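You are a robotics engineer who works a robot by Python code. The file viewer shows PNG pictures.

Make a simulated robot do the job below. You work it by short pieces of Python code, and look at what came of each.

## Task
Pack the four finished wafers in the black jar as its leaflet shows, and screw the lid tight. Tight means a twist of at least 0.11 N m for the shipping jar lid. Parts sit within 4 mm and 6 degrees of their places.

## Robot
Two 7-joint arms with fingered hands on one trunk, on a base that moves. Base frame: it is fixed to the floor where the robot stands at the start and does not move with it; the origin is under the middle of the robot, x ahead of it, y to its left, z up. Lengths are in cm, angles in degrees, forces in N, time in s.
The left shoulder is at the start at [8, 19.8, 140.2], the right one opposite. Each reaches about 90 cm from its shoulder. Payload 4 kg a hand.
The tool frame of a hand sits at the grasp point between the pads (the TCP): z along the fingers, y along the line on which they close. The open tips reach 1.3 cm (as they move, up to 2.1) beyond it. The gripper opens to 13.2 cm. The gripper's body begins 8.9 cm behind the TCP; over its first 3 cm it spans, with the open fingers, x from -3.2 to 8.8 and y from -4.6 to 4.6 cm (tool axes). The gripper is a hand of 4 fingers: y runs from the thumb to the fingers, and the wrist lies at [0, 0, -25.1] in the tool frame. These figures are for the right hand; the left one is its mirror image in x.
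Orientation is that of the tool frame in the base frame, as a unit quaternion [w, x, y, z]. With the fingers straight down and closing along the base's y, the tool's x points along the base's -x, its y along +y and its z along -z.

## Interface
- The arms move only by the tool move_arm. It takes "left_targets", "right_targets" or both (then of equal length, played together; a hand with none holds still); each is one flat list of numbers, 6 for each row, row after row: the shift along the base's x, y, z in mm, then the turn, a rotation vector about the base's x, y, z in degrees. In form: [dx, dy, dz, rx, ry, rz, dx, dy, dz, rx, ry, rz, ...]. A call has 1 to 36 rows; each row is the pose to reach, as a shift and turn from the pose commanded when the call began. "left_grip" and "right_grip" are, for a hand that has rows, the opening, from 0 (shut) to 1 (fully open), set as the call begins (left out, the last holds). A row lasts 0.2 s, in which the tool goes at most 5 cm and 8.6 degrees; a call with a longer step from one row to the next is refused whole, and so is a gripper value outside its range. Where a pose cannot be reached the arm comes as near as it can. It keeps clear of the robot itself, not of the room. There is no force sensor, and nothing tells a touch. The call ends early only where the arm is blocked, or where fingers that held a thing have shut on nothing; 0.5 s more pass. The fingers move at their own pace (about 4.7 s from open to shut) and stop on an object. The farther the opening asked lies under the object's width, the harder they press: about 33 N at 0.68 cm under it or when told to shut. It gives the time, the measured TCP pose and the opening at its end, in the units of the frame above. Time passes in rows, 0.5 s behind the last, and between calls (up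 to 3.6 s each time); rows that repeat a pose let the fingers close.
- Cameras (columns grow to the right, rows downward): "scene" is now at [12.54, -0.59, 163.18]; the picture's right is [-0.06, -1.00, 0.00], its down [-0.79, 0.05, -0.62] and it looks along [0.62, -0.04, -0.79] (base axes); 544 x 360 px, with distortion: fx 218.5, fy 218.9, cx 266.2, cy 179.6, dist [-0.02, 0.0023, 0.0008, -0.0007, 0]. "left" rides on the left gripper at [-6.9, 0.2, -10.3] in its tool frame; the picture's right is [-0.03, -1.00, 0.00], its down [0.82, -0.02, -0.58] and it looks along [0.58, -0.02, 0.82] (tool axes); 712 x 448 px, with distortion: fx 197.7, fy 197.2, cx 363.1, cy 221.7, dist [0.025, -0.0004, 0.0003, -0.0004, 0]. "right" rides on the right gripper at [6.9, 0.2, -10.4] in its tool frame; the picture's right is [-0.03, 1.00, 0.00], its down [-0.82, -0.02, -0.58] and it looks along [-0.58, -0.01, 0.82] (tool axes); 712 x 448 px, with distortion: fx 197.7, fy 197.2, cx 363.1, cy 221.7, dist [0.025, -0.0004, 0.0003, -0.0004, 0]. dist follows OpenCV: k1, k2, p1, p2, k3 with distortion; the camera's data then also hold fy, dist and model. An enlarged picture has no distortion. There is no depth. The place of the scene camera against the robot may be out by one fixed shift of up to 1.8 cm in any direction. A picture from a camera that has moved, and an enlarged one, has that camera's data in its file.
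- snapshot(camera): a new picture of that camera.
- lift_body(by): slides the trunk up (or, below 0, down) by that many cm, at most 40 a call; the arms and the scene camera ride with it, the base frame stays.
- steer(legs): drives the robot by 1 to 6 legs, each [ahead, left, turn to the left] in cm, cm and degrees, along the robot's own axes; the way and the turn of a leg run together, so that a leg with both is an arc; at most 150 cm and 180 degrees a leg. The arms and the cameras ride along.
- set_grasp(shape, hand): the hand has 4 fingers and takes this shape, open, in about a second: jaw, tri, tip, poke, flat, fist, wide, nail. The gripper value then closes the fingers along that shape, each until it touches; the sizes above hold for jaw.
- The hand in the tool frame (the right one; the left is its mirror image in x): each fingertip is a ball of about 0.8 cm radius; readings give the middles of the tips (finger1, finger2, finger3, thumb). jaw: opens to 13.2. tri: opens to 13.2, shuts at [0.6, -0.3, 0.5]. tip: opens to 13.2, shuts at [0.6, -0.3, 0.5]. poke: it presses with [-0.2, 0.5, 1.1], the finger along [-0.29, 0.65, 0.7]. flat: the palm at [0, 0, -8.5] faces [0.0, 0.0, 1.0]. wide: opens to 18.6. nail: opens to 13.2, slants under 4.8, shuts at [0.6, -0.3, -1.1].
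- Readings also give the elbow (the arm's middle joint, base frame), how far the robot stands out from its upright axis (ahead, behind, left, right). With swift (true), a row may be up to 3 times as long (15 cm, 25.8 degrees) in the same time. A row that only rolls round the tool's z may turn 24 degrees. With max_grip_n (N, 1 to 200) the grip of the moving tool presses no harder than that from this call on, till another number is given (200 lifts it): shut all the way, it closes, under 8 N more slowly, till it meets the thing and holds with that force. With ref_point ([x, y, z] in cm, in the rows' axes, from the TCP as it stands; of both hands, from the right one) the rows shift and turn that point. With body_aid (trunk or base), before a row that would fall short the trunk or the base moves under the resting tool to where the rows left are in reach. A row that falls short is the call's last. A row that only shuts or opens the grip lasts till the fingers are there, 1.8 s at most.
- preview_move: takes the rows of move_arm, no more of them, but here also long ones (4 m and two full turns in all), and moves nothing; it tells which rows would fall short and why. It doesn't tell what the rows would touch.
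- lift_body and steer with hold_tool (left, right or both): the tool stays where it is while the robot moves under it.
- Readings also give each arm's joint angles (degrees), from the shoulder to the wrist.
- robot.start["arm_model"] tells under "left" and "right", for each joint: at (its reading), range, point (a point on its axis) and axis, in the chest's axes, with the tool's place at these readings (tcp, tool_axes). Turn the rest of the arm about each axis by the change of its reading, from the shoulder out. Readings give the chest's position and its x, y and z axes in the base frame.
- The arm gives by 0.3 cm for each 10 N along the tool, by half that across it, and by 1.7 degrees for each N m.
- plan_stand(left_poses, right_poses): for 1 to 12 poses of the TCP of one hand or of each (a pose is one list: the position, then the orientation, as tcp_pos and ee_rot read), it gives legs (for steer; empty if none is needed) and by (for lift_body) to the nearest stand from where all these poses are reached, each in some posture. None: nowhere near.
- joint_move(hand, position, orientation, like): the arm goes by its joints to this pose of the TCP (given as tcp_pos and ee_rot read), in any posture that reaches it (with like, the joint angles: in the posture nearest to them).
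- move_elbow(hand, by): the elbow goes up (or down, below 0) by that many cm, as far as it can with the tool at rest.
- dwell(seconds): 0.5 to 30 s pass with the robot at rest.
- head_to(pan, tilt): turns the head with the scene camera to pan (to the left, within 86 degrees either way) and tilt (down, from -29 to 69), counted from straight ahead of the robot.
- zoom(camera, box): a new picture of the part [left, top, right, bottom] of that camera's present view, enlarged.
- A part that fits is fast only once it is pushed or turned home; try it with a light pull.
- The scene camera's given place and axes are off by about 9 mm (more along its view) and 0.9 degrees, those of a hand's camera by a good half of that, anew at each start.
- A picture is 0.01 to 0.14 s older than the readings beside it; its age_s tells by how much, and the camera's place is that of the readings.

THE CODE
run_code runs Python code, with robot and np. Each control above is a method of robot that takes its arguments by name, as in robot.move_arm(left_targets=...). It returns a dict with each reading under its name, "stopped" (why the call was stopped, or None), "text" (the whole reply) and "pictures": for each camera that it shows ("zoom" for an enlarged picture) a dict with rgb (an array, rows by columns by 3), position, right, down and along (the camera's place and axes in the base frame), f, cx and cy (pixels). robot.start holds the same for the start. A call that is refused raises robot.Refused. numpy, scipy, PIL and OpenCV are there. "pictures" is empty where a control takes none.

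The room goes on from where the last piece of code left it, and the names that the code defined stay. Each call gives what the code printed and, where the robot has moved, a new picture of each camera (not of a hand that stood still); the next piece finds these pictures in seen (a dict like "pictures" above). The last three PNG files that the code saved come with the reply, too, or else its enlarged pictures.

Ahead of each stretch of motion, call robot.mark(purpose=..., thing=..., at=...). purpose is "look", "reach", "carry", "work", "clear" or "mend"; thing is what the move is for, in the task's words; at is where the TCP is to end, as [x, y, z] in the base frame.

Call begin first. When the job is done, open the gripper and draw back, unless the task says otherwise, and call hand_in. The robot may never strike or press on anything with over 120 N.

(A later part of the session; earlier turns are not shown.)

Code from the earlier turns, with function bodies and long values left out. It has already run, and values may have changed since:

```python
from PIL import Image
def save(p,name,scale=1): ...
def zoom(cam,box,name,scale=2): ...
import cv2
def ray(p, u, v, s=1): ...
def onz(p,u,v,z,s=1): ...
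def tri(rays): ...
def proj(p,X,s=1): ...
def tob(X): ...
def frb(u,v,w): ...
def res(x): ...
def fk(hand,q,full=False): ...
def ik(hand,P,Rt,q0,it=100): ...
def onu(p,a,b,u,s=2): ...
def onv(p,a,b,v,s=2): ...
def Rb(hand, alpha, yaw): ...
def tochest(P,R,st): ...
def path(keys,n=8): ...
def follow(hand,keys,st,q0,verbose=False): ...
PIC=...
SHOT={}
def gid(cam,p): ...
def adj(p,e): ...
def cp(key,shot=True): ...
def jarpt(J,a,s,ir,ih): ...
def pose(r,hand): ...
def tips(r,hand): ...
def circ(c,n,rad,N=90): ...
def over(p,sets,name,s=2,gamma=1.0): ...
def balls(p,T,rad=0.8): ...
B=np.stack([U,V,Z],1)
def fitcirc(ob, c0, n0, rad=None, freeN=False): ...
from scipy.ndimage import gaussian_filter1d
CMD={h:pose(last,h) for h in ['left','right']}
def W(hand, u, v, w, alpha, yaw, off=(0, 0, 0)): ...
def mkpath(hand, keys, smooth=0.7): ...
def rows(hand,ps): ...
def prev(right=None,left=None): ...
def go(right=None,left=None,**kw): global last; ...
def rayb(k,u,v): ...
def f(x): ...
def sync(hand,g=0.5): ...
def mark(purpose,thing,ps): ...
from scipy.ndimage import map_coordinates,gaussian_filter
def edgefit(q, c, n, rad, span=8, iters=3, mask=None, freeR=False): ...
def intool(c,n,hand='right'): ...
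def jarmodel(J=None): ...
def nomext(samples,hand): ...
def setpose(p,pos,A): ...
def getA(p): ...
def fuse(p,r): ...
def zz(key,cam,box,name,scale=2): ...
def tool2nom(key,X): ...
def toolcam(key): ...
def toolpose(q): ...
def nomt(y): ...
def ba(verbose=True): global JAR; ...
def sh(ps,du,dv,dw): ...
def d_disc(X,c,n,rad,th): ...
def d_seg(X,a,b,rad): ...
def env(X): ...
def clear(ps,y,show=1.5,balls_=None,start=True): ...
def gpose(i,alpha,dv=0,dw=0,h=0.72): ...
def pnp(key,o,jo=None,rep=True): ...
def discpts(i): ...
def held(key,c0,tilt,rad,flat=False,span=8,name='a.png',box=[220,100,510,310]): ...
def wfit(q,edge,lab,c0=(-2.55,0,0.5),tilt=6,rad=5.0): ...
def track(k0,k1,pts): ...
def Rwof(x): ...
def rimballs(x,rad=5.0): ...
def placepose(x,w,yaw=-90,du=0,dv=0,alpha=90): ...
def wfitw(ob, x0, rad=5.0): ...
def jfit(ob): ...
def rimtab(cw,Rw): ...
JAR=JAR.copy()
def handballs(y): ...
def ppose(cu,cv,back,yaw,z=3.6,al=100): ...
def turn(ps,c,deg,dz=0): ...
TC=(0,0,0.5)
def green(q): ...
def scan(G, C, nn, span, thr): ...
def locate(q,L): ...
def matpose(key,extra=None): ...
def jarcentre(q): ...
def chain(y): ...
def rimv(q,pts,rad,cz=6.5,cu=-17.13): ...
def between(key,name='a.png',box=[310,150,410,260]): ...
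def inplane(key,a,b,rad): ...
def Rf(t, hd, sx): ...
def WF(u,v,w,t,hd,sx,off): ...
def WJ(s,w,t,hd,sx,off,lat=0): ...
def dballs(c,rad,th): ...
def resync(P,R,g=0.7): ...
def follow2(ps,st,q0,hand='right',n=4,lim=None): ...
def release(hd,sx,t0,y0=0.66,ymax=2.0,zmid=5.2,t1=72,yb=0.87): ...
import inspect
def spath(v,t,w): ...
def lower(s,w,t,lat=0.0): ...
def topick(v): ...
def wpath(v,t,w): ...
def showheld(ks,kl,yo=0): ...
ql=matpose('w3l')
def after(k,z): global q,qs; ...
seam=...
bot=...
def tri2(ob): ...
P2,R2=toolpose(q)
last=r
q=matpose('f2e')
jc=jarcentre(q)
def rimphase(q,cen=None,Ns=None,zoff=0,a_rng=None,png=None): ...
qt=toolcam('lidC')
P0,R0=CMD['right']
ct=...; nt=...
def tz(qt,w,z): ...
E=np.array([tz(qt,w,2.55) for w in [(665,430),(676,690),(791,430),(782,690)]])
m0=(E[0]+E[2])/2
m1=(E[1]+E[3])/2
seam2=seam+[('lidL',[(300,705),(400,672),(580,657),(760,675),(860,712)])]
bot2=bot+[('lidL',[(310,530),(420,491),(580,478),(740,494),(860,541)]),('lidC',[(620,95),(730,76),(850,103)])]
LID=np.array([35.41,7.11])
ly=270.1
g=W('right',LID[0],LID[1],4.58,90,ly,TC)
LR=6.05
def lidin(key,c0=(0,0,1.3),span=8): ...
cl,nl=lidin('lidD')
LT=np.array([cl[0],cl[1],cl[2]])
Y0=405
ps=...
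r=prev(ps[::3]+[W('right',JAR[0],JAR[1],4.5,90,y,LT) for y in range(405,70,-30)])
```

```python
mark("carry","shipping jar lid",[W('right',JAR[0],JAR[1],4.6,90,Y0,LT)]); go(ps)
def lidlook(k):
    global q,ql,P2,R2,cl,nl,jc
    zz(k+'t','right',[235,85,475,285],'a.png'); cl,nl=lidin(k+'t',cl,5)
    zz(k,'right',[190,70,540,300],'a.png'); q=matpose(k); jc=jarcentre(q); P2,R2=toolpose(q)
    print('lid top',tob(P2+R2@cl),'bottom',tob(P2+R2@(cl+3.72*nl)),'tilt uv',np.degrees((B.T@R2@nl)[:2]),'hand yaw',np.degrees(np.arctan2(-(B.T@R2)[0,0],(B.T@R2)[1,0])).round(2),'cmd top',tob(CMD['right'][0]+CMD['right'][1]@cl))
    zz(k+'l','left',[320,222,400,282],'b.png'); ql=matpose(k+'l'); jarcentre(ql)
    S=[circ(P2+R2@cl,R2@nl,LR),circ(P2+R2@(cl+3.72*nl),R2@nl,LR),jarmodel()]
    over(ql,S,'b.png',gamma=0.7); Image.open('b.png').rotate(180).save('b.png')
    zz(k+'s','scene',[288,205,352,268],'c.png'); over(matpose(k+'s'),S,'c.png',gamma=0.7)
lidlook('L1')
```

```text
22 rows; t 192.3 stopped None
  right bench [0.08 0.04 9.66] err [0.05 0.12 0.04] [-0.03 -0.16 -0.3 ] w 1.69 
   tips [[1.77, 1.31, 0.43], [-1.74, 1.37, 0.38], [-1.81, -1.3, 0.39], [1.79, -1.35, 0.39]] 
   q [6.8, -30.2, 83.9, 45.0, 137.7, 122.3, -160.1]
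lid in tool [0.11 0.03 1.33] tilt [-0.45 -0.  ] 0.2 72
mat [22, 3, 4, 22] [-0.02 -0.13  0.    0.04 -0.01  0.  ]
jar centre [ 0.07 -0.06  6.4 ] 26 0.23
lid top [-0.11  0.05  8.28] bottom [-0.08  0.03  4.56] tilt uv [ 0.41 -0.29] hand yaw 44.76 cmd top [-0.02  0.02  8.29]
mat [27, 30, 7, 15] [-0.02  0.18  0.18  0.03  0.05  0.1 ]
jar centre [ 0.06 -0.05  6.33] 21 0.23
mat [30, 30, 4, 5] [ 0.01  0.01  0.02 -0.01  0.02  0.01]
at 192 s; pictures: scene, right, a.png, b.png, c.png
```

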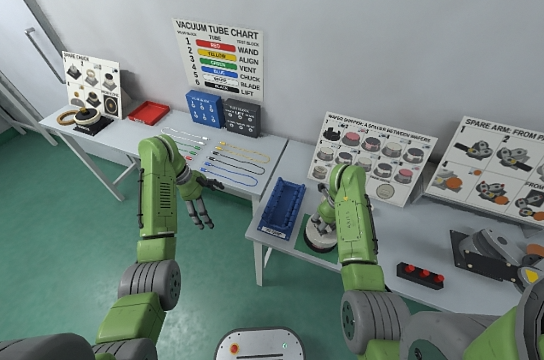

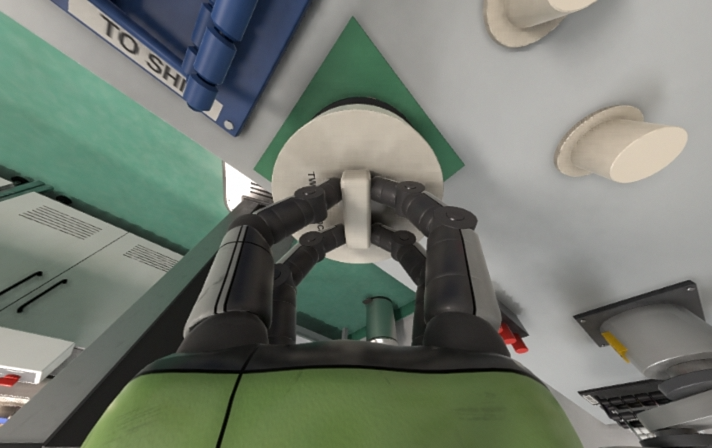

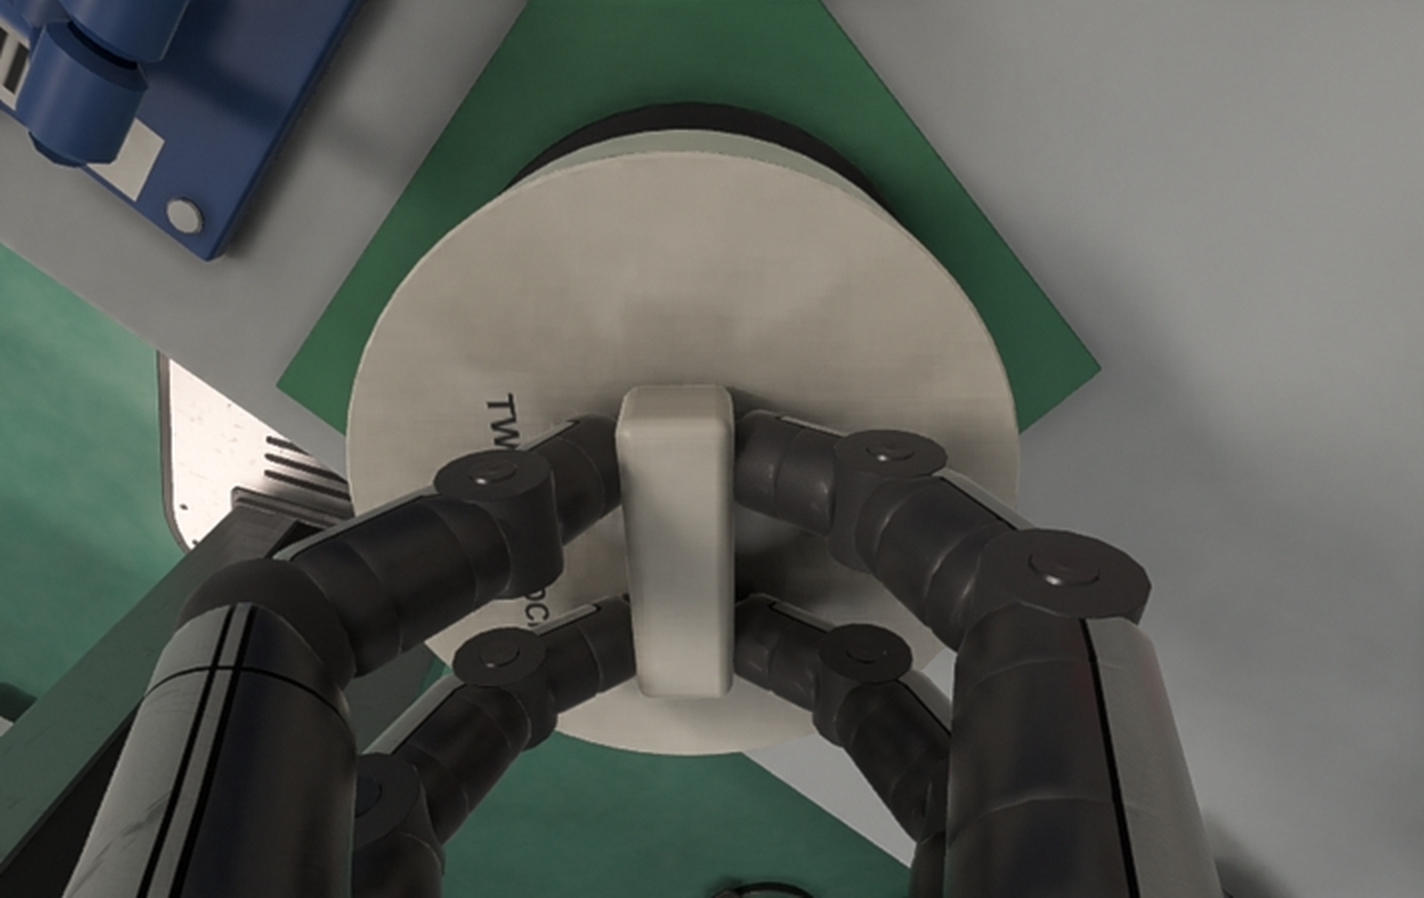

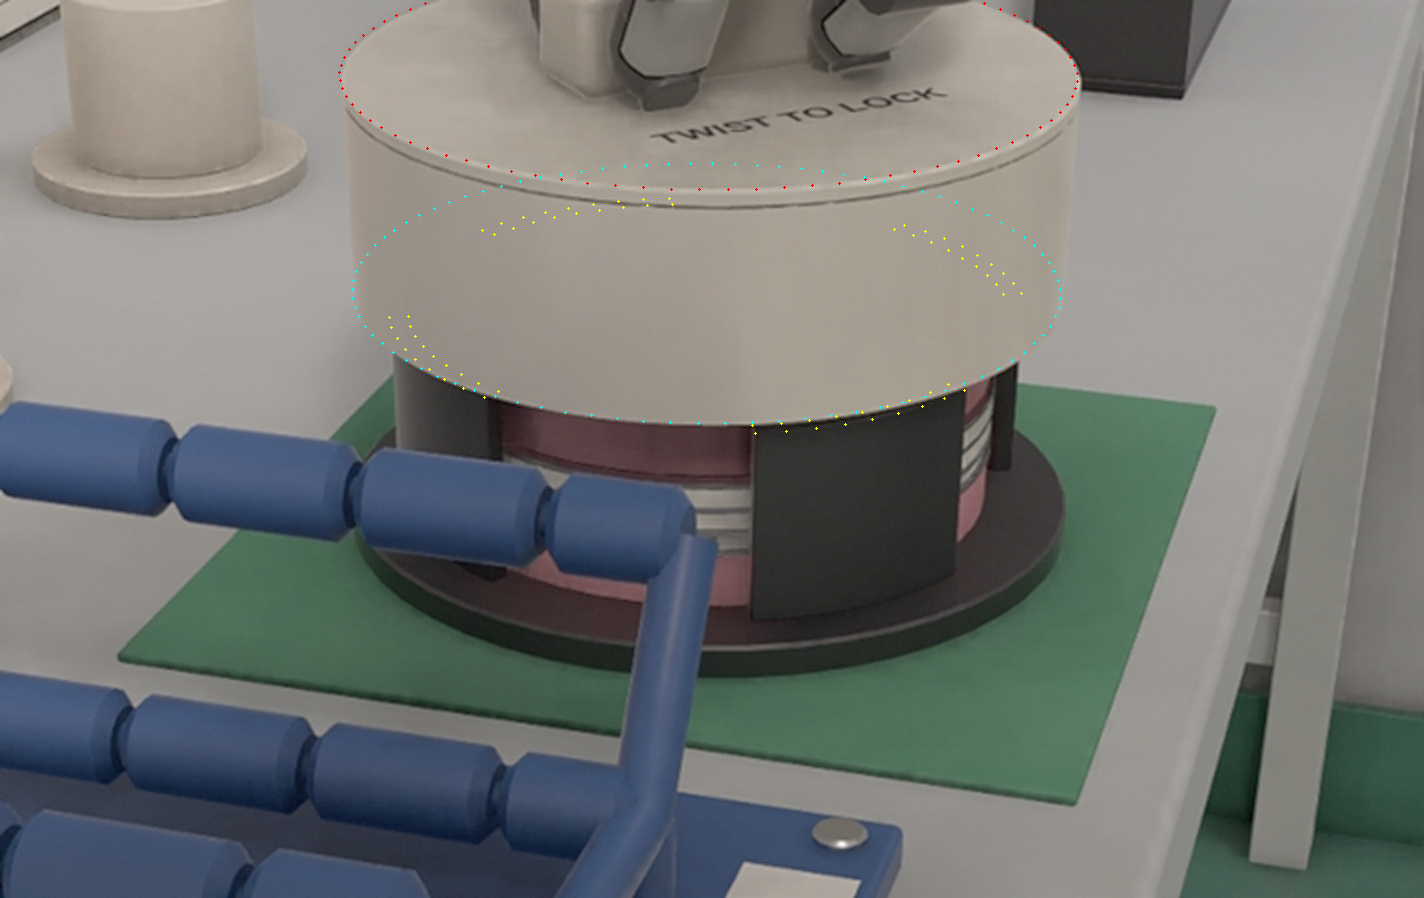

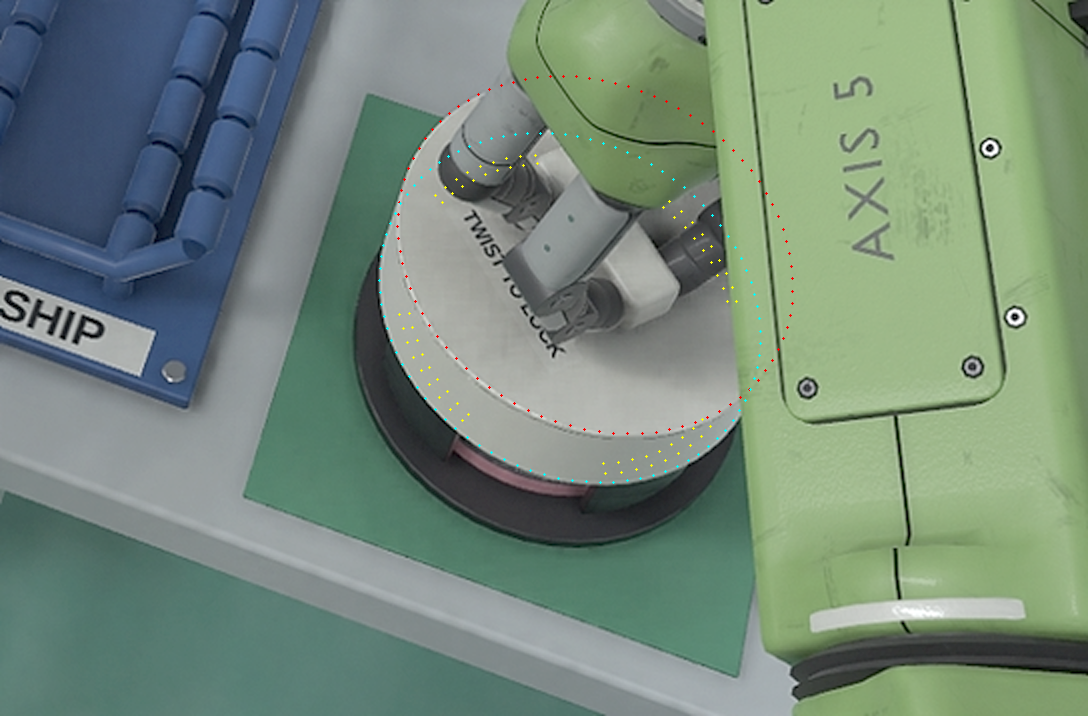

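```python
LT=cl.copy(); AX=np.array([0.08,-0.03])
def LP(z,y,ax=None):
    ax=AX if ax is None else ax
    return W('right',ax[0],ax[1],z,90,y,LT)
go([LP(z,Y0) for z in (8.15,7.75,7.35,7.0)])
P,R=pose(last,'right'); assert tob(P+R@LT)[2]<7.25
go([LP(z,Y0) for z in (6.6,5.9,5.3,4.95,4.8)])
lidlook('L2'); rimphase(q); rimphase(ql)
```

```text
4 rows; t 193.4 stopped None
  right bench [ 0.02 -0.1   8.3 ] err [-0.11  0.03 -0.03] [-0.12 -0.22 -0.3 ] w 1.68 
   tips [[1.77, 1.31, 0.43], [-1.74, 1.37, 0.38], [-1.81, -1.3, 0.39], [1.79, -1.35, 0.39]] 
   q [7.0, -29.4, 81.6, 45.0, 139.0, 120.0, -158.9]
5 rows; t 194.7 stopped None
  right bench [-0.05 -0.1   6.09] err [-0.19  0.03 -0.04] [-0.03 -0.16 -0.3 ] w 1.68 
   tips [[1.77, 1.31, 0.43], [-1.74, 1.37, 0.38], [-1.81, -1.3, 0.39], [1.79, -1.35, 0.39]] 
   q [7.0, -27.9, 77.7, 44.9, 141.3, 116.1, -156.8]
lid in tool [0.11 0.03 1.33] tilt [-0.23  0.01] 0.06 72
mat [22, 6, 6, 21] [ 0.09 -0.11  0.01  0.04  0.03  0.03]
jar centre [0.04 0.01 6.4 ] 28 0.25
lid top [-0.04  0.08  4.73] bottom [-0.02  0.07  1.01] tilt uv [ 0.26 -0.16] hand yaw 44.71 cmd top [ 0.08 -0.03  4.8 ]
mat [27, 30, 5, 11] [-0.01  0.17  0.2   0.02  0.05  0.11]
jar centre [0.1  0.09 6.4 ] 11 0.19
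mat [30, 30, 7] [ 0.01  0.    0.   -0.    0.01 -0.01]
rim 37 deg {48: (np.float64(0.0031), np.float64(-0.83))}
rim 153 deg {48: (np.float64(0.0048), np.float64(-0.59))}
at 195 s; pictures: scene, right, a.png, b.png, c.png
```

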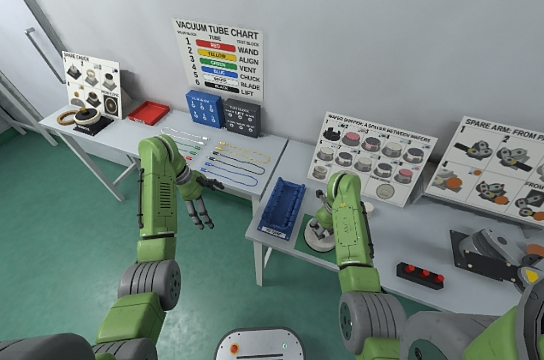

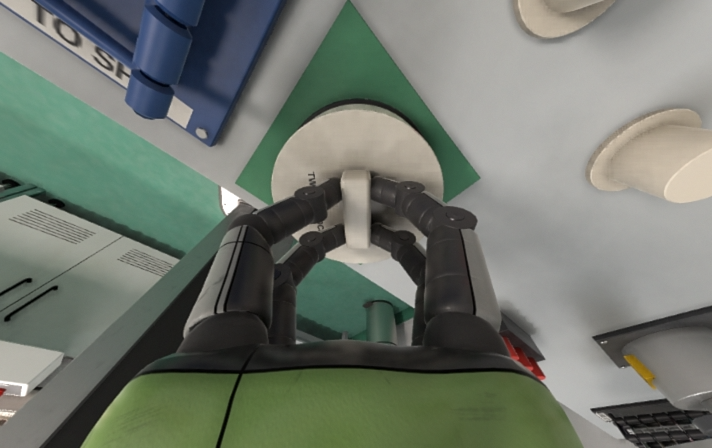

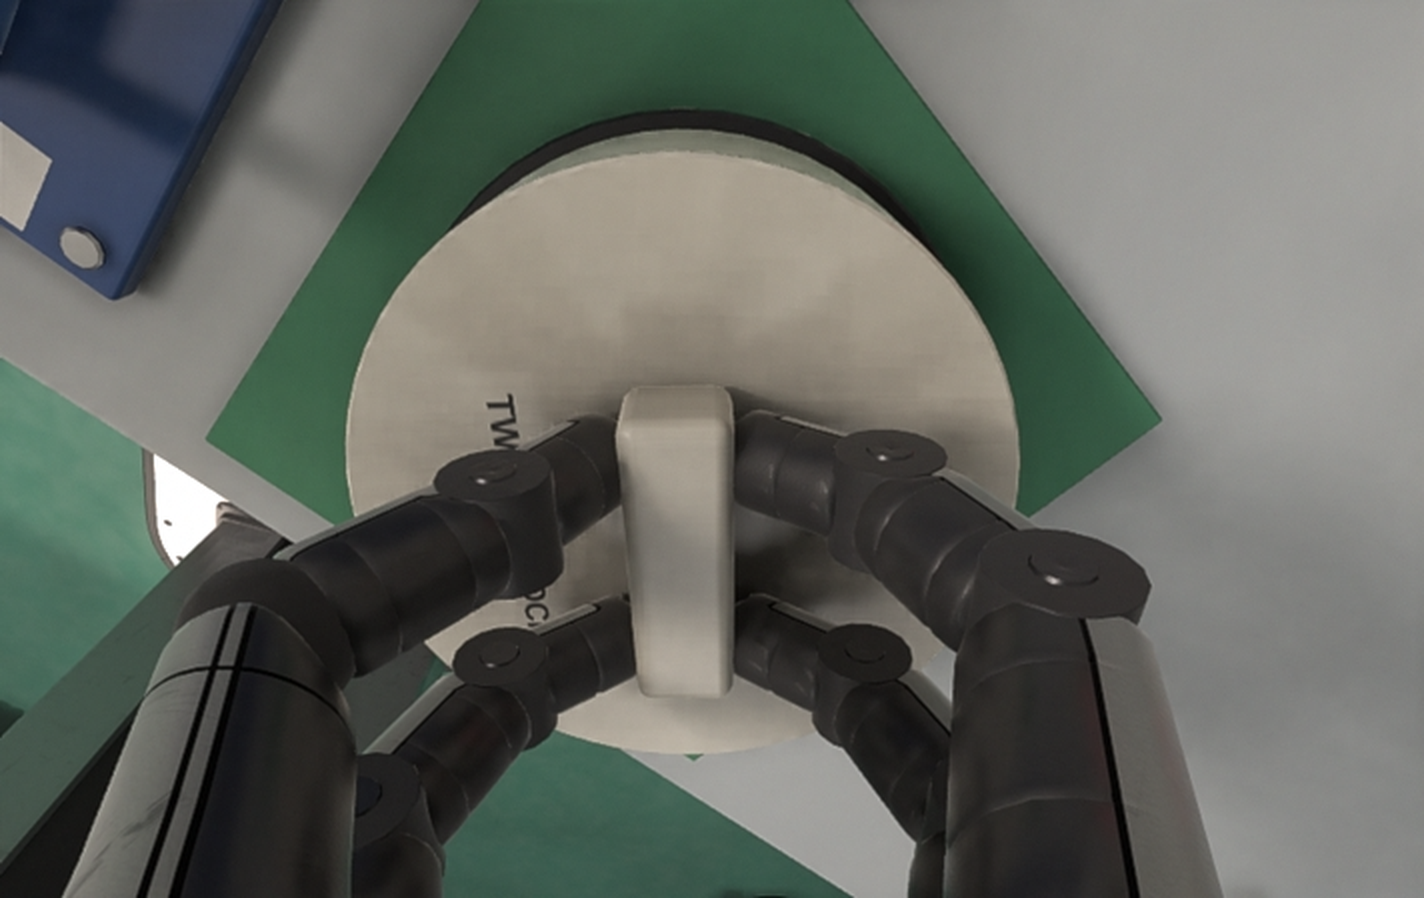

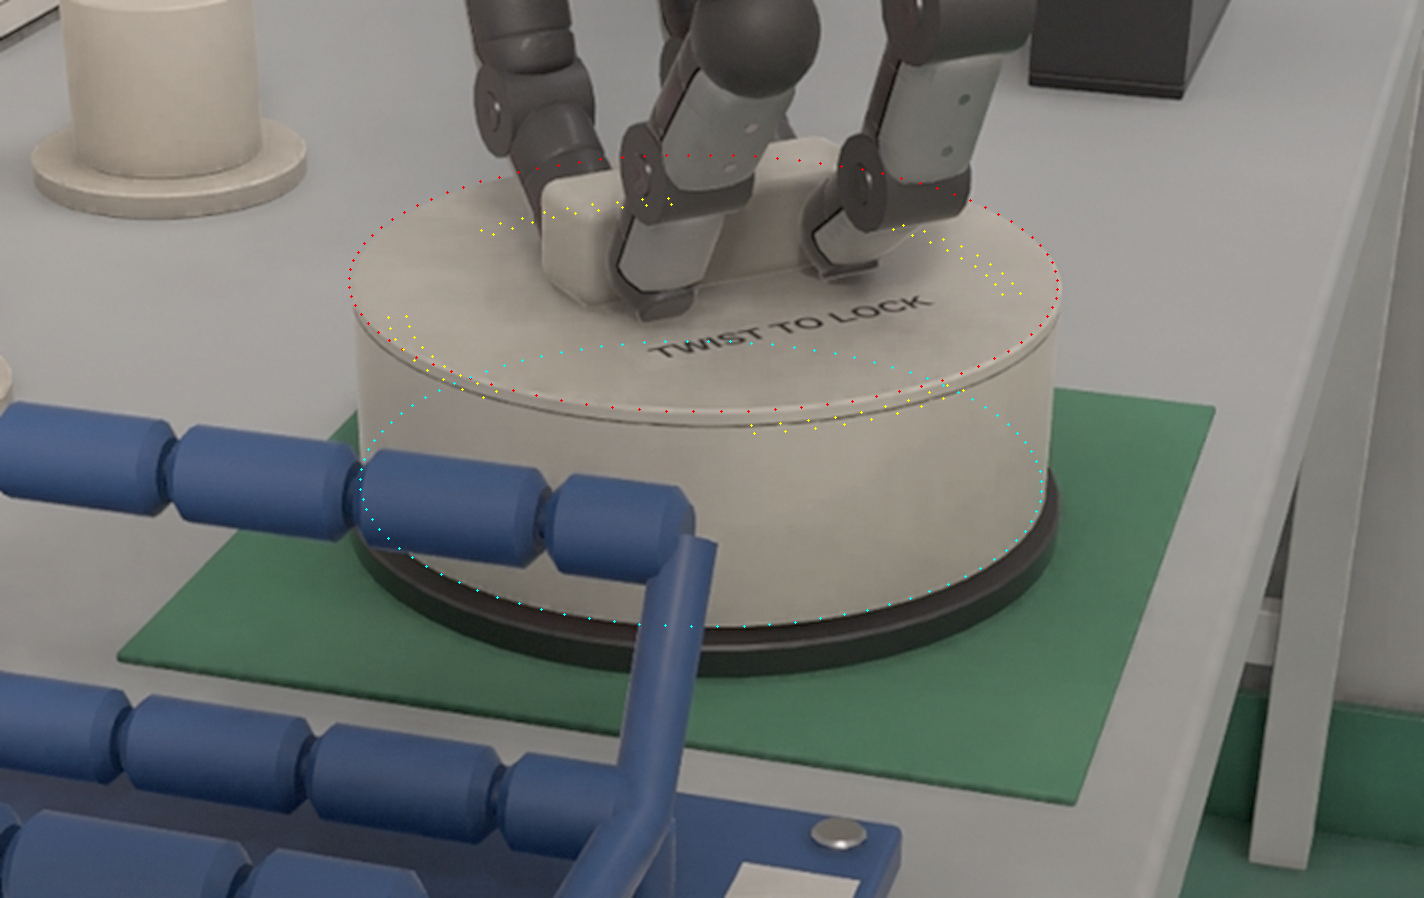

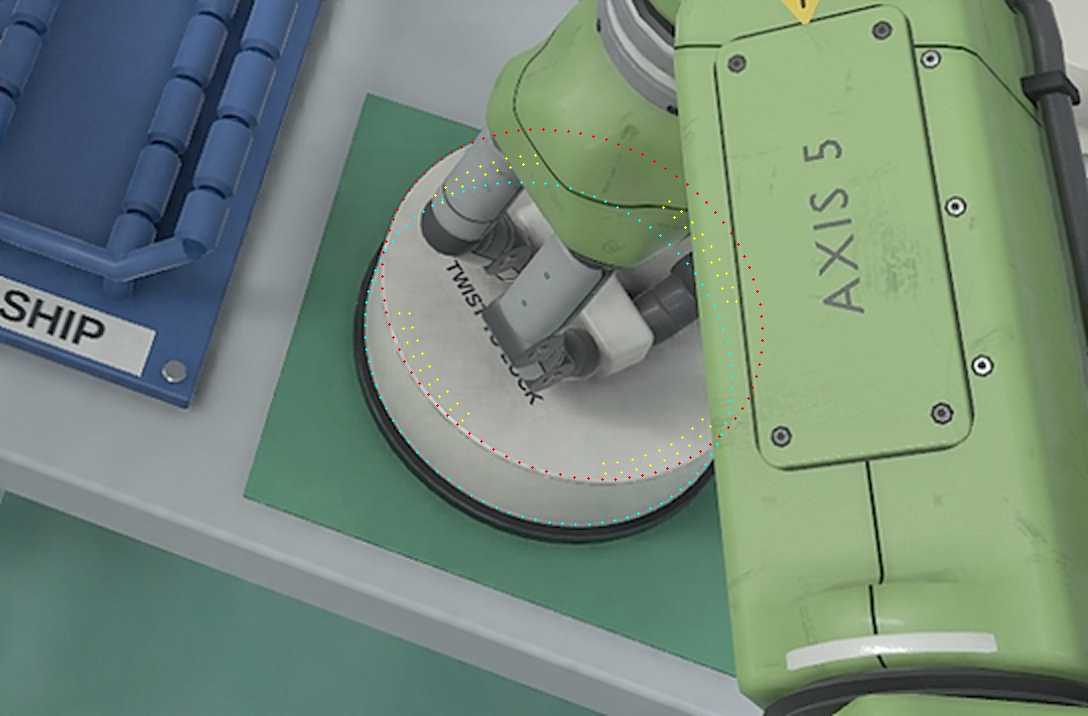

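```python
def gap(key):
    # lid's lower edge above the base's lower edge, seen from the left camera, in cm
    q=cp(key); im=gaussian_filter(q['rgb'].astype(float),(0.7,0.7,0)); a0=np.arctan2(*(tob(q['position'])[:2]-JAR[:2])[::-1]); out=[]
    for a in a0+np.radians(np.arange(3,35,1.0)):
        d=np.array([np.cos(a),np.sin(a)]); r=[]
        for rad,zs,ch,sg in ((LR,np.arange(0.4,1.5,0.004),0,1),(6.4,np.arange(-0.2,0.5,0.004),1,-1)):
            C=proj(q,[frb(*(JAR[:2]+rad*d),z) for z in zs]); g=sg*gaussian_filter1d(map_coordinates(im[...,ch],[C[:,1],C[:,0]],order=3),6,order=1,mode='nearest'); r.append(zs[np.argmax(g)])
        out.append(r)
    out=np.array(out); return np.mean(out[:,0]-out[:,1]),np.mean(out[:,1])
def barangle(key):
    qt=toolcam(key); im=gaussian_filter(qt['rgb'].astype(float).mean(2),0.8); ys=np.arange(0.6,1.25,0.004); res=[]
    for sg in (1,-1):
        pts=[]
        for x in list(np.arange(1.5,2.25,0.05))+list(np.arange(-1.65,-0.7,0.05)):
            C=proj(qt,[[x,sg*y,-0.28] for y in ys]); g=-gaussian_filter1d(map_coordinates(im,[C[:,1],C[:,0]],order=1),4,order=1,mode='nearest'); pts.append((x,sg*ys[np.argmax(g)]))
        pts=np.array(pts); a=np.median(pts[pts[:,0]>0],0); b=np.median(pts[pts[:,0]<0],0); res.append(np.degrees(np.arctan2(a[1]-b[1],a[0]-b[0])))
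    return np.round(res,2)
def labelpos(key):
    qt=toolcam(key); xs=np.arange(0.9,2.9,0.01); ys=np.arange(-4.2,-2.0,0.01); G=np.array([[x,y,1.32] for x in xs for y in ys]); C=proj(qt,G)
    im=map_coordinates(qt['rgb'].astype(float).mean(2),[C[:,1],C[:,0]],order=1).reshape(len(xs),len(ys)).astype(np.float32); return im
HIST=[]
def state(k):
    global q,ql,P2,R2
    zz(k+'t','right',[235,85,475,285],'a.png'); c_,n_=lidin(k+'t',cl,5)
    zz(k,'right',[190,70,540,300],'a.png'); q=matpose(k); P2,R2=toolpose(q); yw=lambda R:np.degrees(np.arctan2(-(B.T@R)[0,0],(B.T@R)[1,0]))
    print('lid top',tob(P2+R2@c_),'cmd',tob(CMD['right'][0]+CMD['right'][1]@c_),'tilt uv',np.degrees((B.T@R2@n_)[:2]),'yaw cam/read/cmd',round(yw(R2),2),round(yw(pose(last,'right')[1]),2),round(yw(CMD['right'][1]),2))
    zz(k+'l','left',[320,222,400,282],'b.png'); ql=matpose(k+'l'); Image.open('b.png').rotate(180).save('b.png')
    zz(k+'m','left',[328,228,392,268],'c.png'); SHOT[gid('left',PIC[k+'m'][1])]=SHOT[gid('left',PIC[k+'l'][1])]; rimphase(ql); rimphase(cp(k+'m')); rimphase(cp(k+'t')); gp=gap(k+'m')
    zz(k+'b','right',[285,155,415,255],'c.png'); ba=barangle(k+'b'); L=labelpos(k+'b')
    HIST.append((k,L,gp,ba)); T=HIST[0][1][70:150,50:170]; m=cv2.matchTemplate(L,T,cv2.TM_CCOEFF_NORMED); i,j=np.unravel_index(m.argmax(),m.shape); dl=np.array([i-70,j-50])*0.01
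    p0=np.array([1.9,-3.1])-cl[:2]; p1=np.array([1.9,-3.1])+dl-c_[:2]
    print('GAP %.3f base %.3f'%gp,'BAR',ba,'label shift',dl,'angle %.2f'%np.degrees(np.arctan2(p1[1],p1[0])-np.arctan2(p0[1],p0[0])),'match %.2f'%m.max())
state('T0')
mark("work","shipping jar lid",[LP(4.5,135)])
go([LP(4.5,Y0),LP(4.25,Y0)]+[LP(z,Y0-d) for z,d in ((4.2,3),(4.2,10),(4.2,18.4),(4.2,26.8),(4.2,35.2),(4.2,43.6),(4.2,52),(4.2,56.25))])
state('T1')
```

```text
lid in tool [0.11 0.03 1.33] tilt [-0.25  0.03] 0.09 72
mat [22, 6, 6, 21] [ 0.09 -0.11  0.01  0.04  0.04  0.03]
lid top [-0.04  0.08  4.72] cmd [ 0.08 -0.03  4.8 ] tilt uv [ 0.29 -0.16] yaw cam/read/cmd 44.72 44.7 45.0
mat [27, 30, 5, 11] [-0.01  0.18  0.2   0.03  0.05  0.11]
rim 152 deg {48: (np.float64(0.0047), np.float64(-0.37))}
rim 154 deg {48: (np.float64(0.0045), np.float64(-0.57))}
rim 37 deg {48: (np.float64(0.0053), np.float64(-0.54))}
GAP 0.749 base 0.231 BAR [-0.45  0.15] label shift [0. 0.] angle 0.00 match 1.00
10 rows; t 197.1 stopped None
  right bench [-0.03 -0.04  5.91] err [-0.06  0.09  0.38] [ 0.08  0.35 -0.05] w 1.72 
   tips [[1.77, 1.31, 0.43], [-1.74, 1.37, 0.38], [-1.81, -1.3, 0.39], [1.79, -1.35, 0.39]] 
   q [7.1, -24.9, 70.0, 52.3, 139.4, 119.9, -103.0]
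lid in tool [0.1  0.03 1.33] tilt [-0.44  0.33] 0.03 72
mat [11, 20, 18] [-0.01 -0.07 -0.1   0.03  0.03 -0.06]
lid top [0.02 0.12 4.66] cmd [ 0.08 -0.04  4.2 ] tilt uv [-0.1  -0.35] yaw cam/read/cmd -11.21 -11.3 -11.25
mat [27, 30, 6, 11] [-0.03  0.22  0.16  0.09  0.04  0.14]
rim 152 deg {48: (np.float64(0.004), np.float64(-0.79))}
rim 154 deg {48: (np.float64(0.004), np.float64(-1.47))}
rim 4 deg {48: (np.float64(0.0038), np.float64(0.01))}
GAP 0.688 base 0.228 BAR [-0.15  2.03] label shift [0.   0.01] angle 0.12 match 0.97
at 197 s; pictures: scene, right, a.png, b.png, c.png
```

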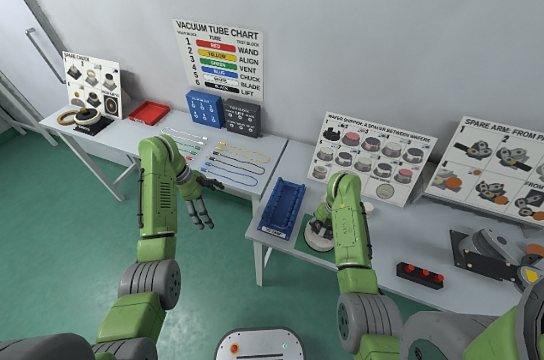

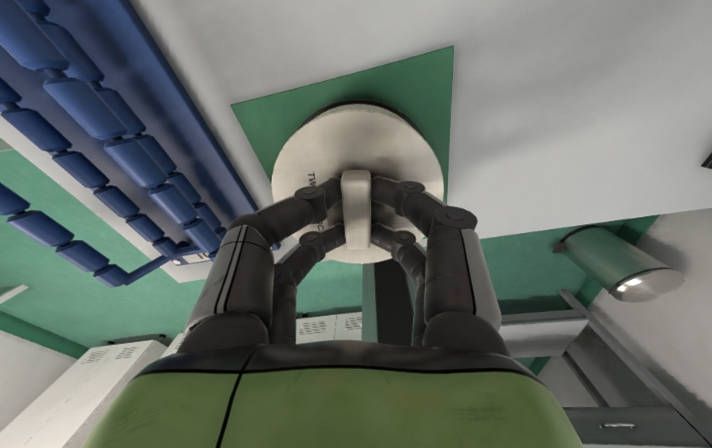

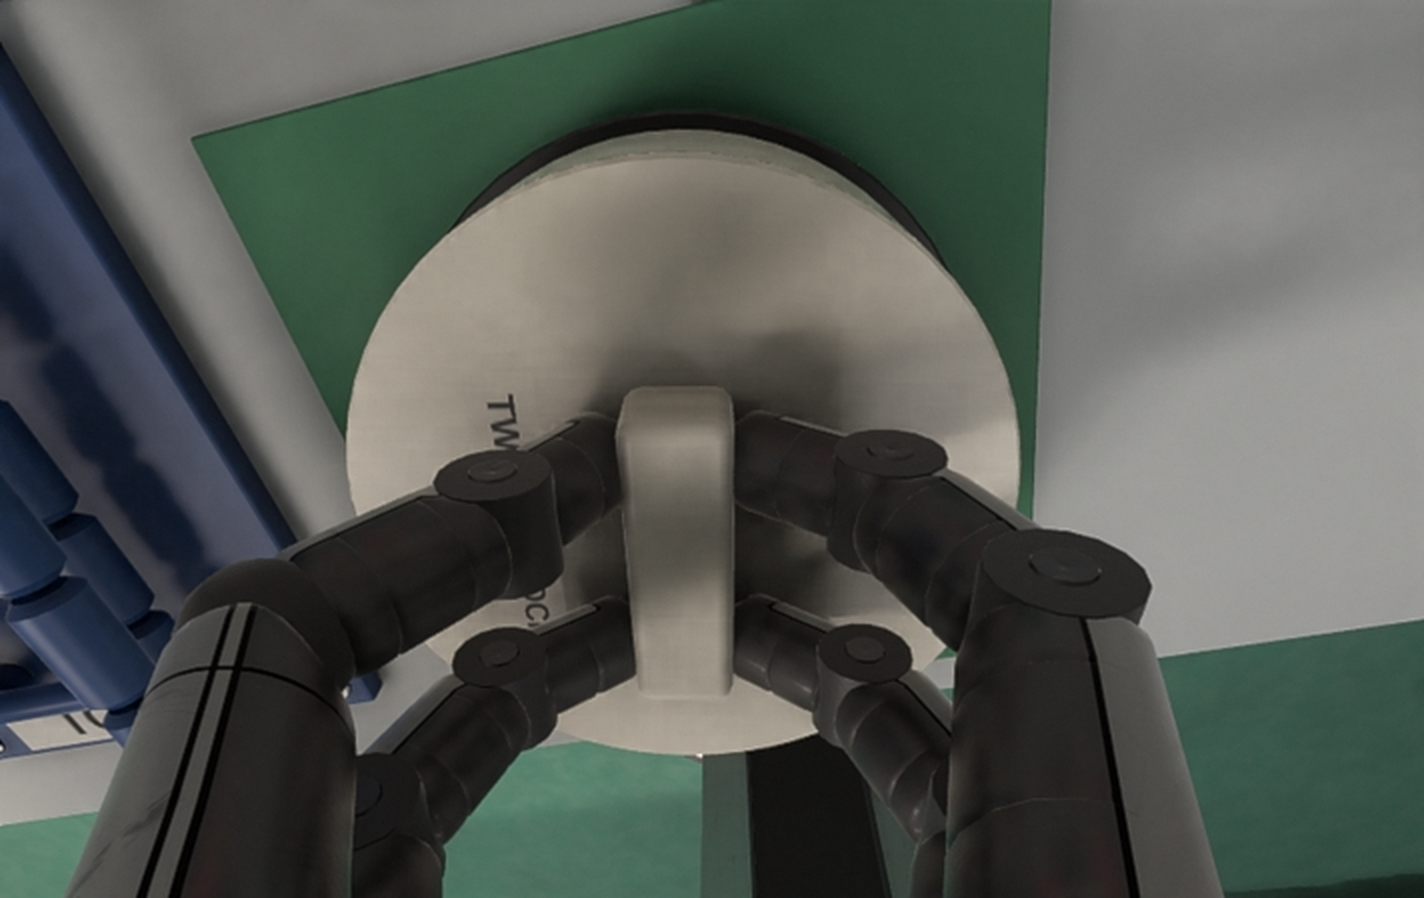

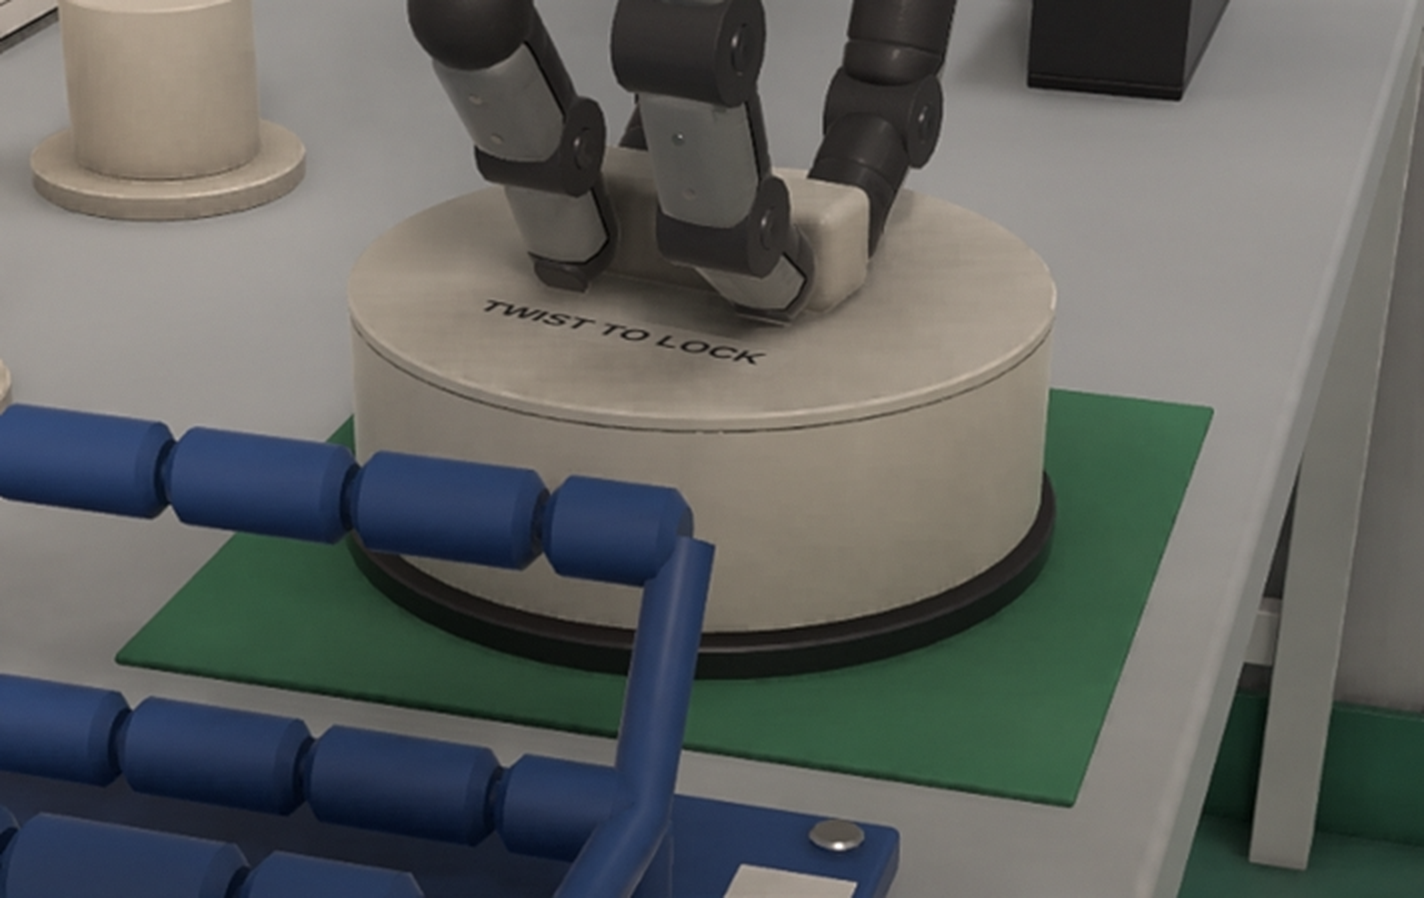

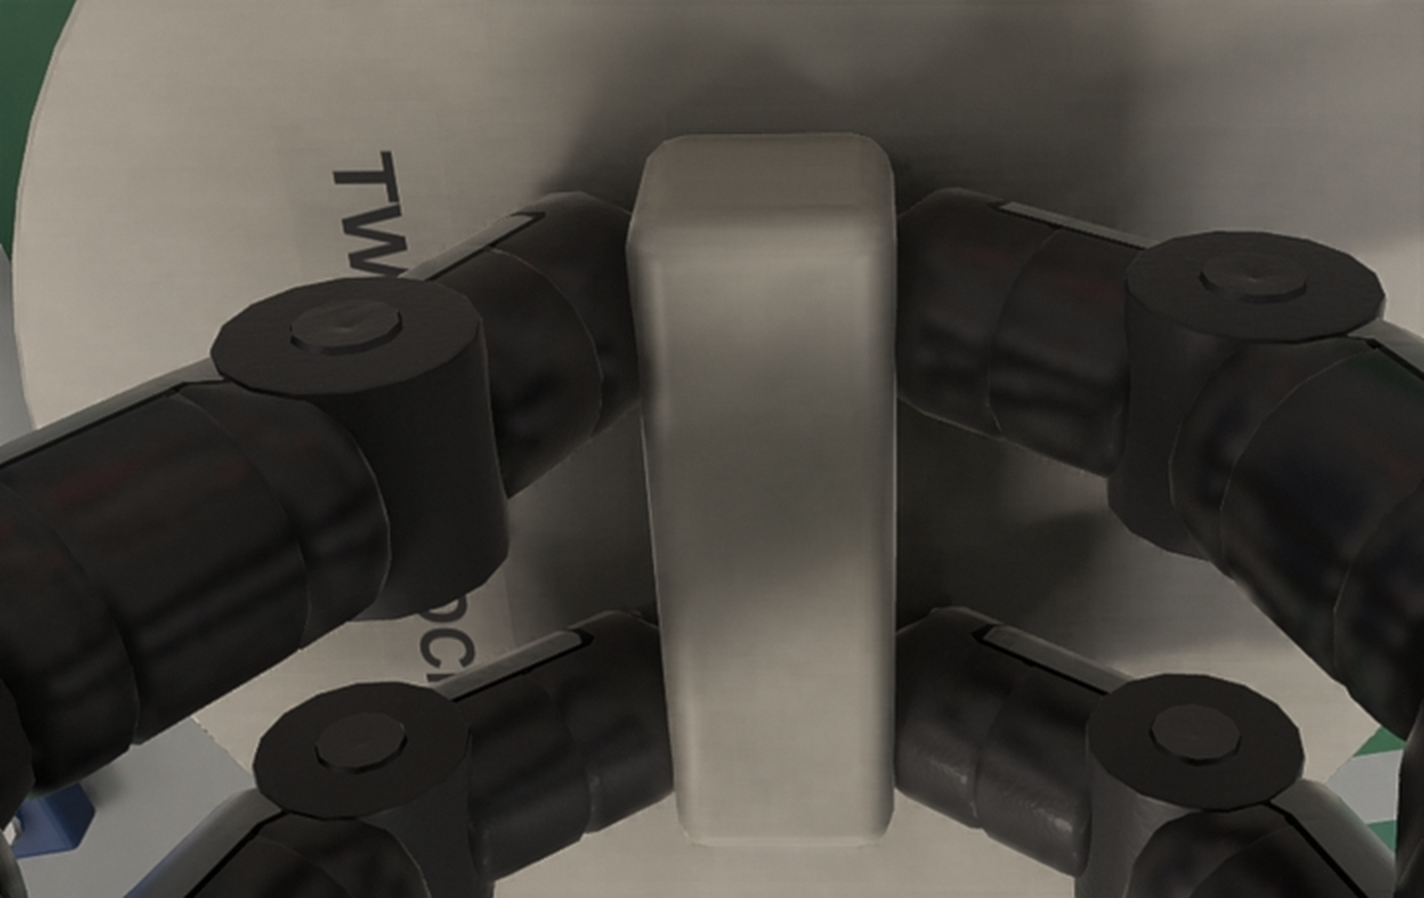

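```python
src=inspect.getsource(rimphase).replace("def rimphase(q,cen=None,","def rimphase(q,cen=None,it=2,").replace("    ok&=gaussian_filter1d(ok*1.0,22,mode='wrap')>0.7;","""    if ok.sum()<80: print('rim: too little seen'); return None
    if it>0:
        A=np.c_[np.cos(an),np.sin(an)][ok]*sc[ok,None]; return rimphase(q,np.array(cen)+np.linalg.lstsq(A,(d*sc)[ok],rcond=None)[0],it-1)
    ok&=gaussian_filter1d(ok*1.0,22,mode='wrap')>0.7;""").replace("print('rim',ok.sum()//4,'deg',out)","print('rim',ok.sum()//4,'deg, centre',cen,'amp %.4f phase %.2f'%out[NF])")
exec(src)
for k in ('riml0','T0l','T0m','T1l','T1m'): rimphase(cp(k))
def sweep(a,b,z0,z1,step=16):
    n=int(np.ceil(abs(b-a)/step))+1; w=np.ones(n); w[0]=w[-1]=0.5; f=np.cumsum(w)/w.sum()
    return [LP(z0+(z1-z0)*x,Y0-(a+(b-a)*x)) for x in f]
try: go(sweep(56.25,220,4.2,4.08))
except robot.Refused as e: print(e); go(sweep(56.25,220,4.2,4.08,8.4))
state('T2')
```

```text
rim 181 deg, centre [ 0.14 -0.  ] amp 0.0041 phase -0.95
rim 150 deg, centre [0.13 0.09] amp 0.0052 phase -0.31
rim 151 deg, centre [0.14 0.1 ] amp 0.0046 phase -0.12
rim 149 deg, centre [0.11 0.12] amp 0.0036 phase 0.18
rim 151 deg, centre [0.11 0.13] amp 0.0040 phase -0.54
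12 rows; t 199.8 stopped None
  right bench [0.24 0.25 5.95] err [0.14 0.17 0.54] [ 0.08 -0.33  0.89] w 1.79 
   tips [[1.8, 1.29, 0.28], [-1.8, 1.53, 0.46], [-1.81, -1.3, 0.39], [1.78, -1.33, 0.44]] 
   q [7.0, -15.0, 48.2, 70.6, 132.1, 130.8, 53.3]
lid in tool [0.11 0.02 1.32] tilt [-0.11  0.43] 0.12 72
mat [17, 4, 13] [ 0.03 -0.05  0.    0.01  0.05 -0.03]
lid top [0.17 0.06 4.53] cmd [ 0.09 -0.03  4.09] tilt uv [-0.06  0.12] yaw cam/read/cmd -174.03 -174.11 -175.0
mat [27, 30, 6, 11] [-0.03  0.2   0.16  0.07  0.03  0.13]
rim 146 deg, centre [0.23 0.17] amp 0.0045 phase 0.22
rim 148 deg, centre [0.24 0.19] amp 0.0061 phase 0.27
rim 39 deg, centre [0.16 0.16] amp 0.0060 phase 0.04
GAP 0.546 base 0.303 BAR [-2.7  -0.53] label shift [-0.11 -0.09] angle -2.19 match 0.84
at 200 s; pictures: scene, right, a.png, b.png, c.png
```

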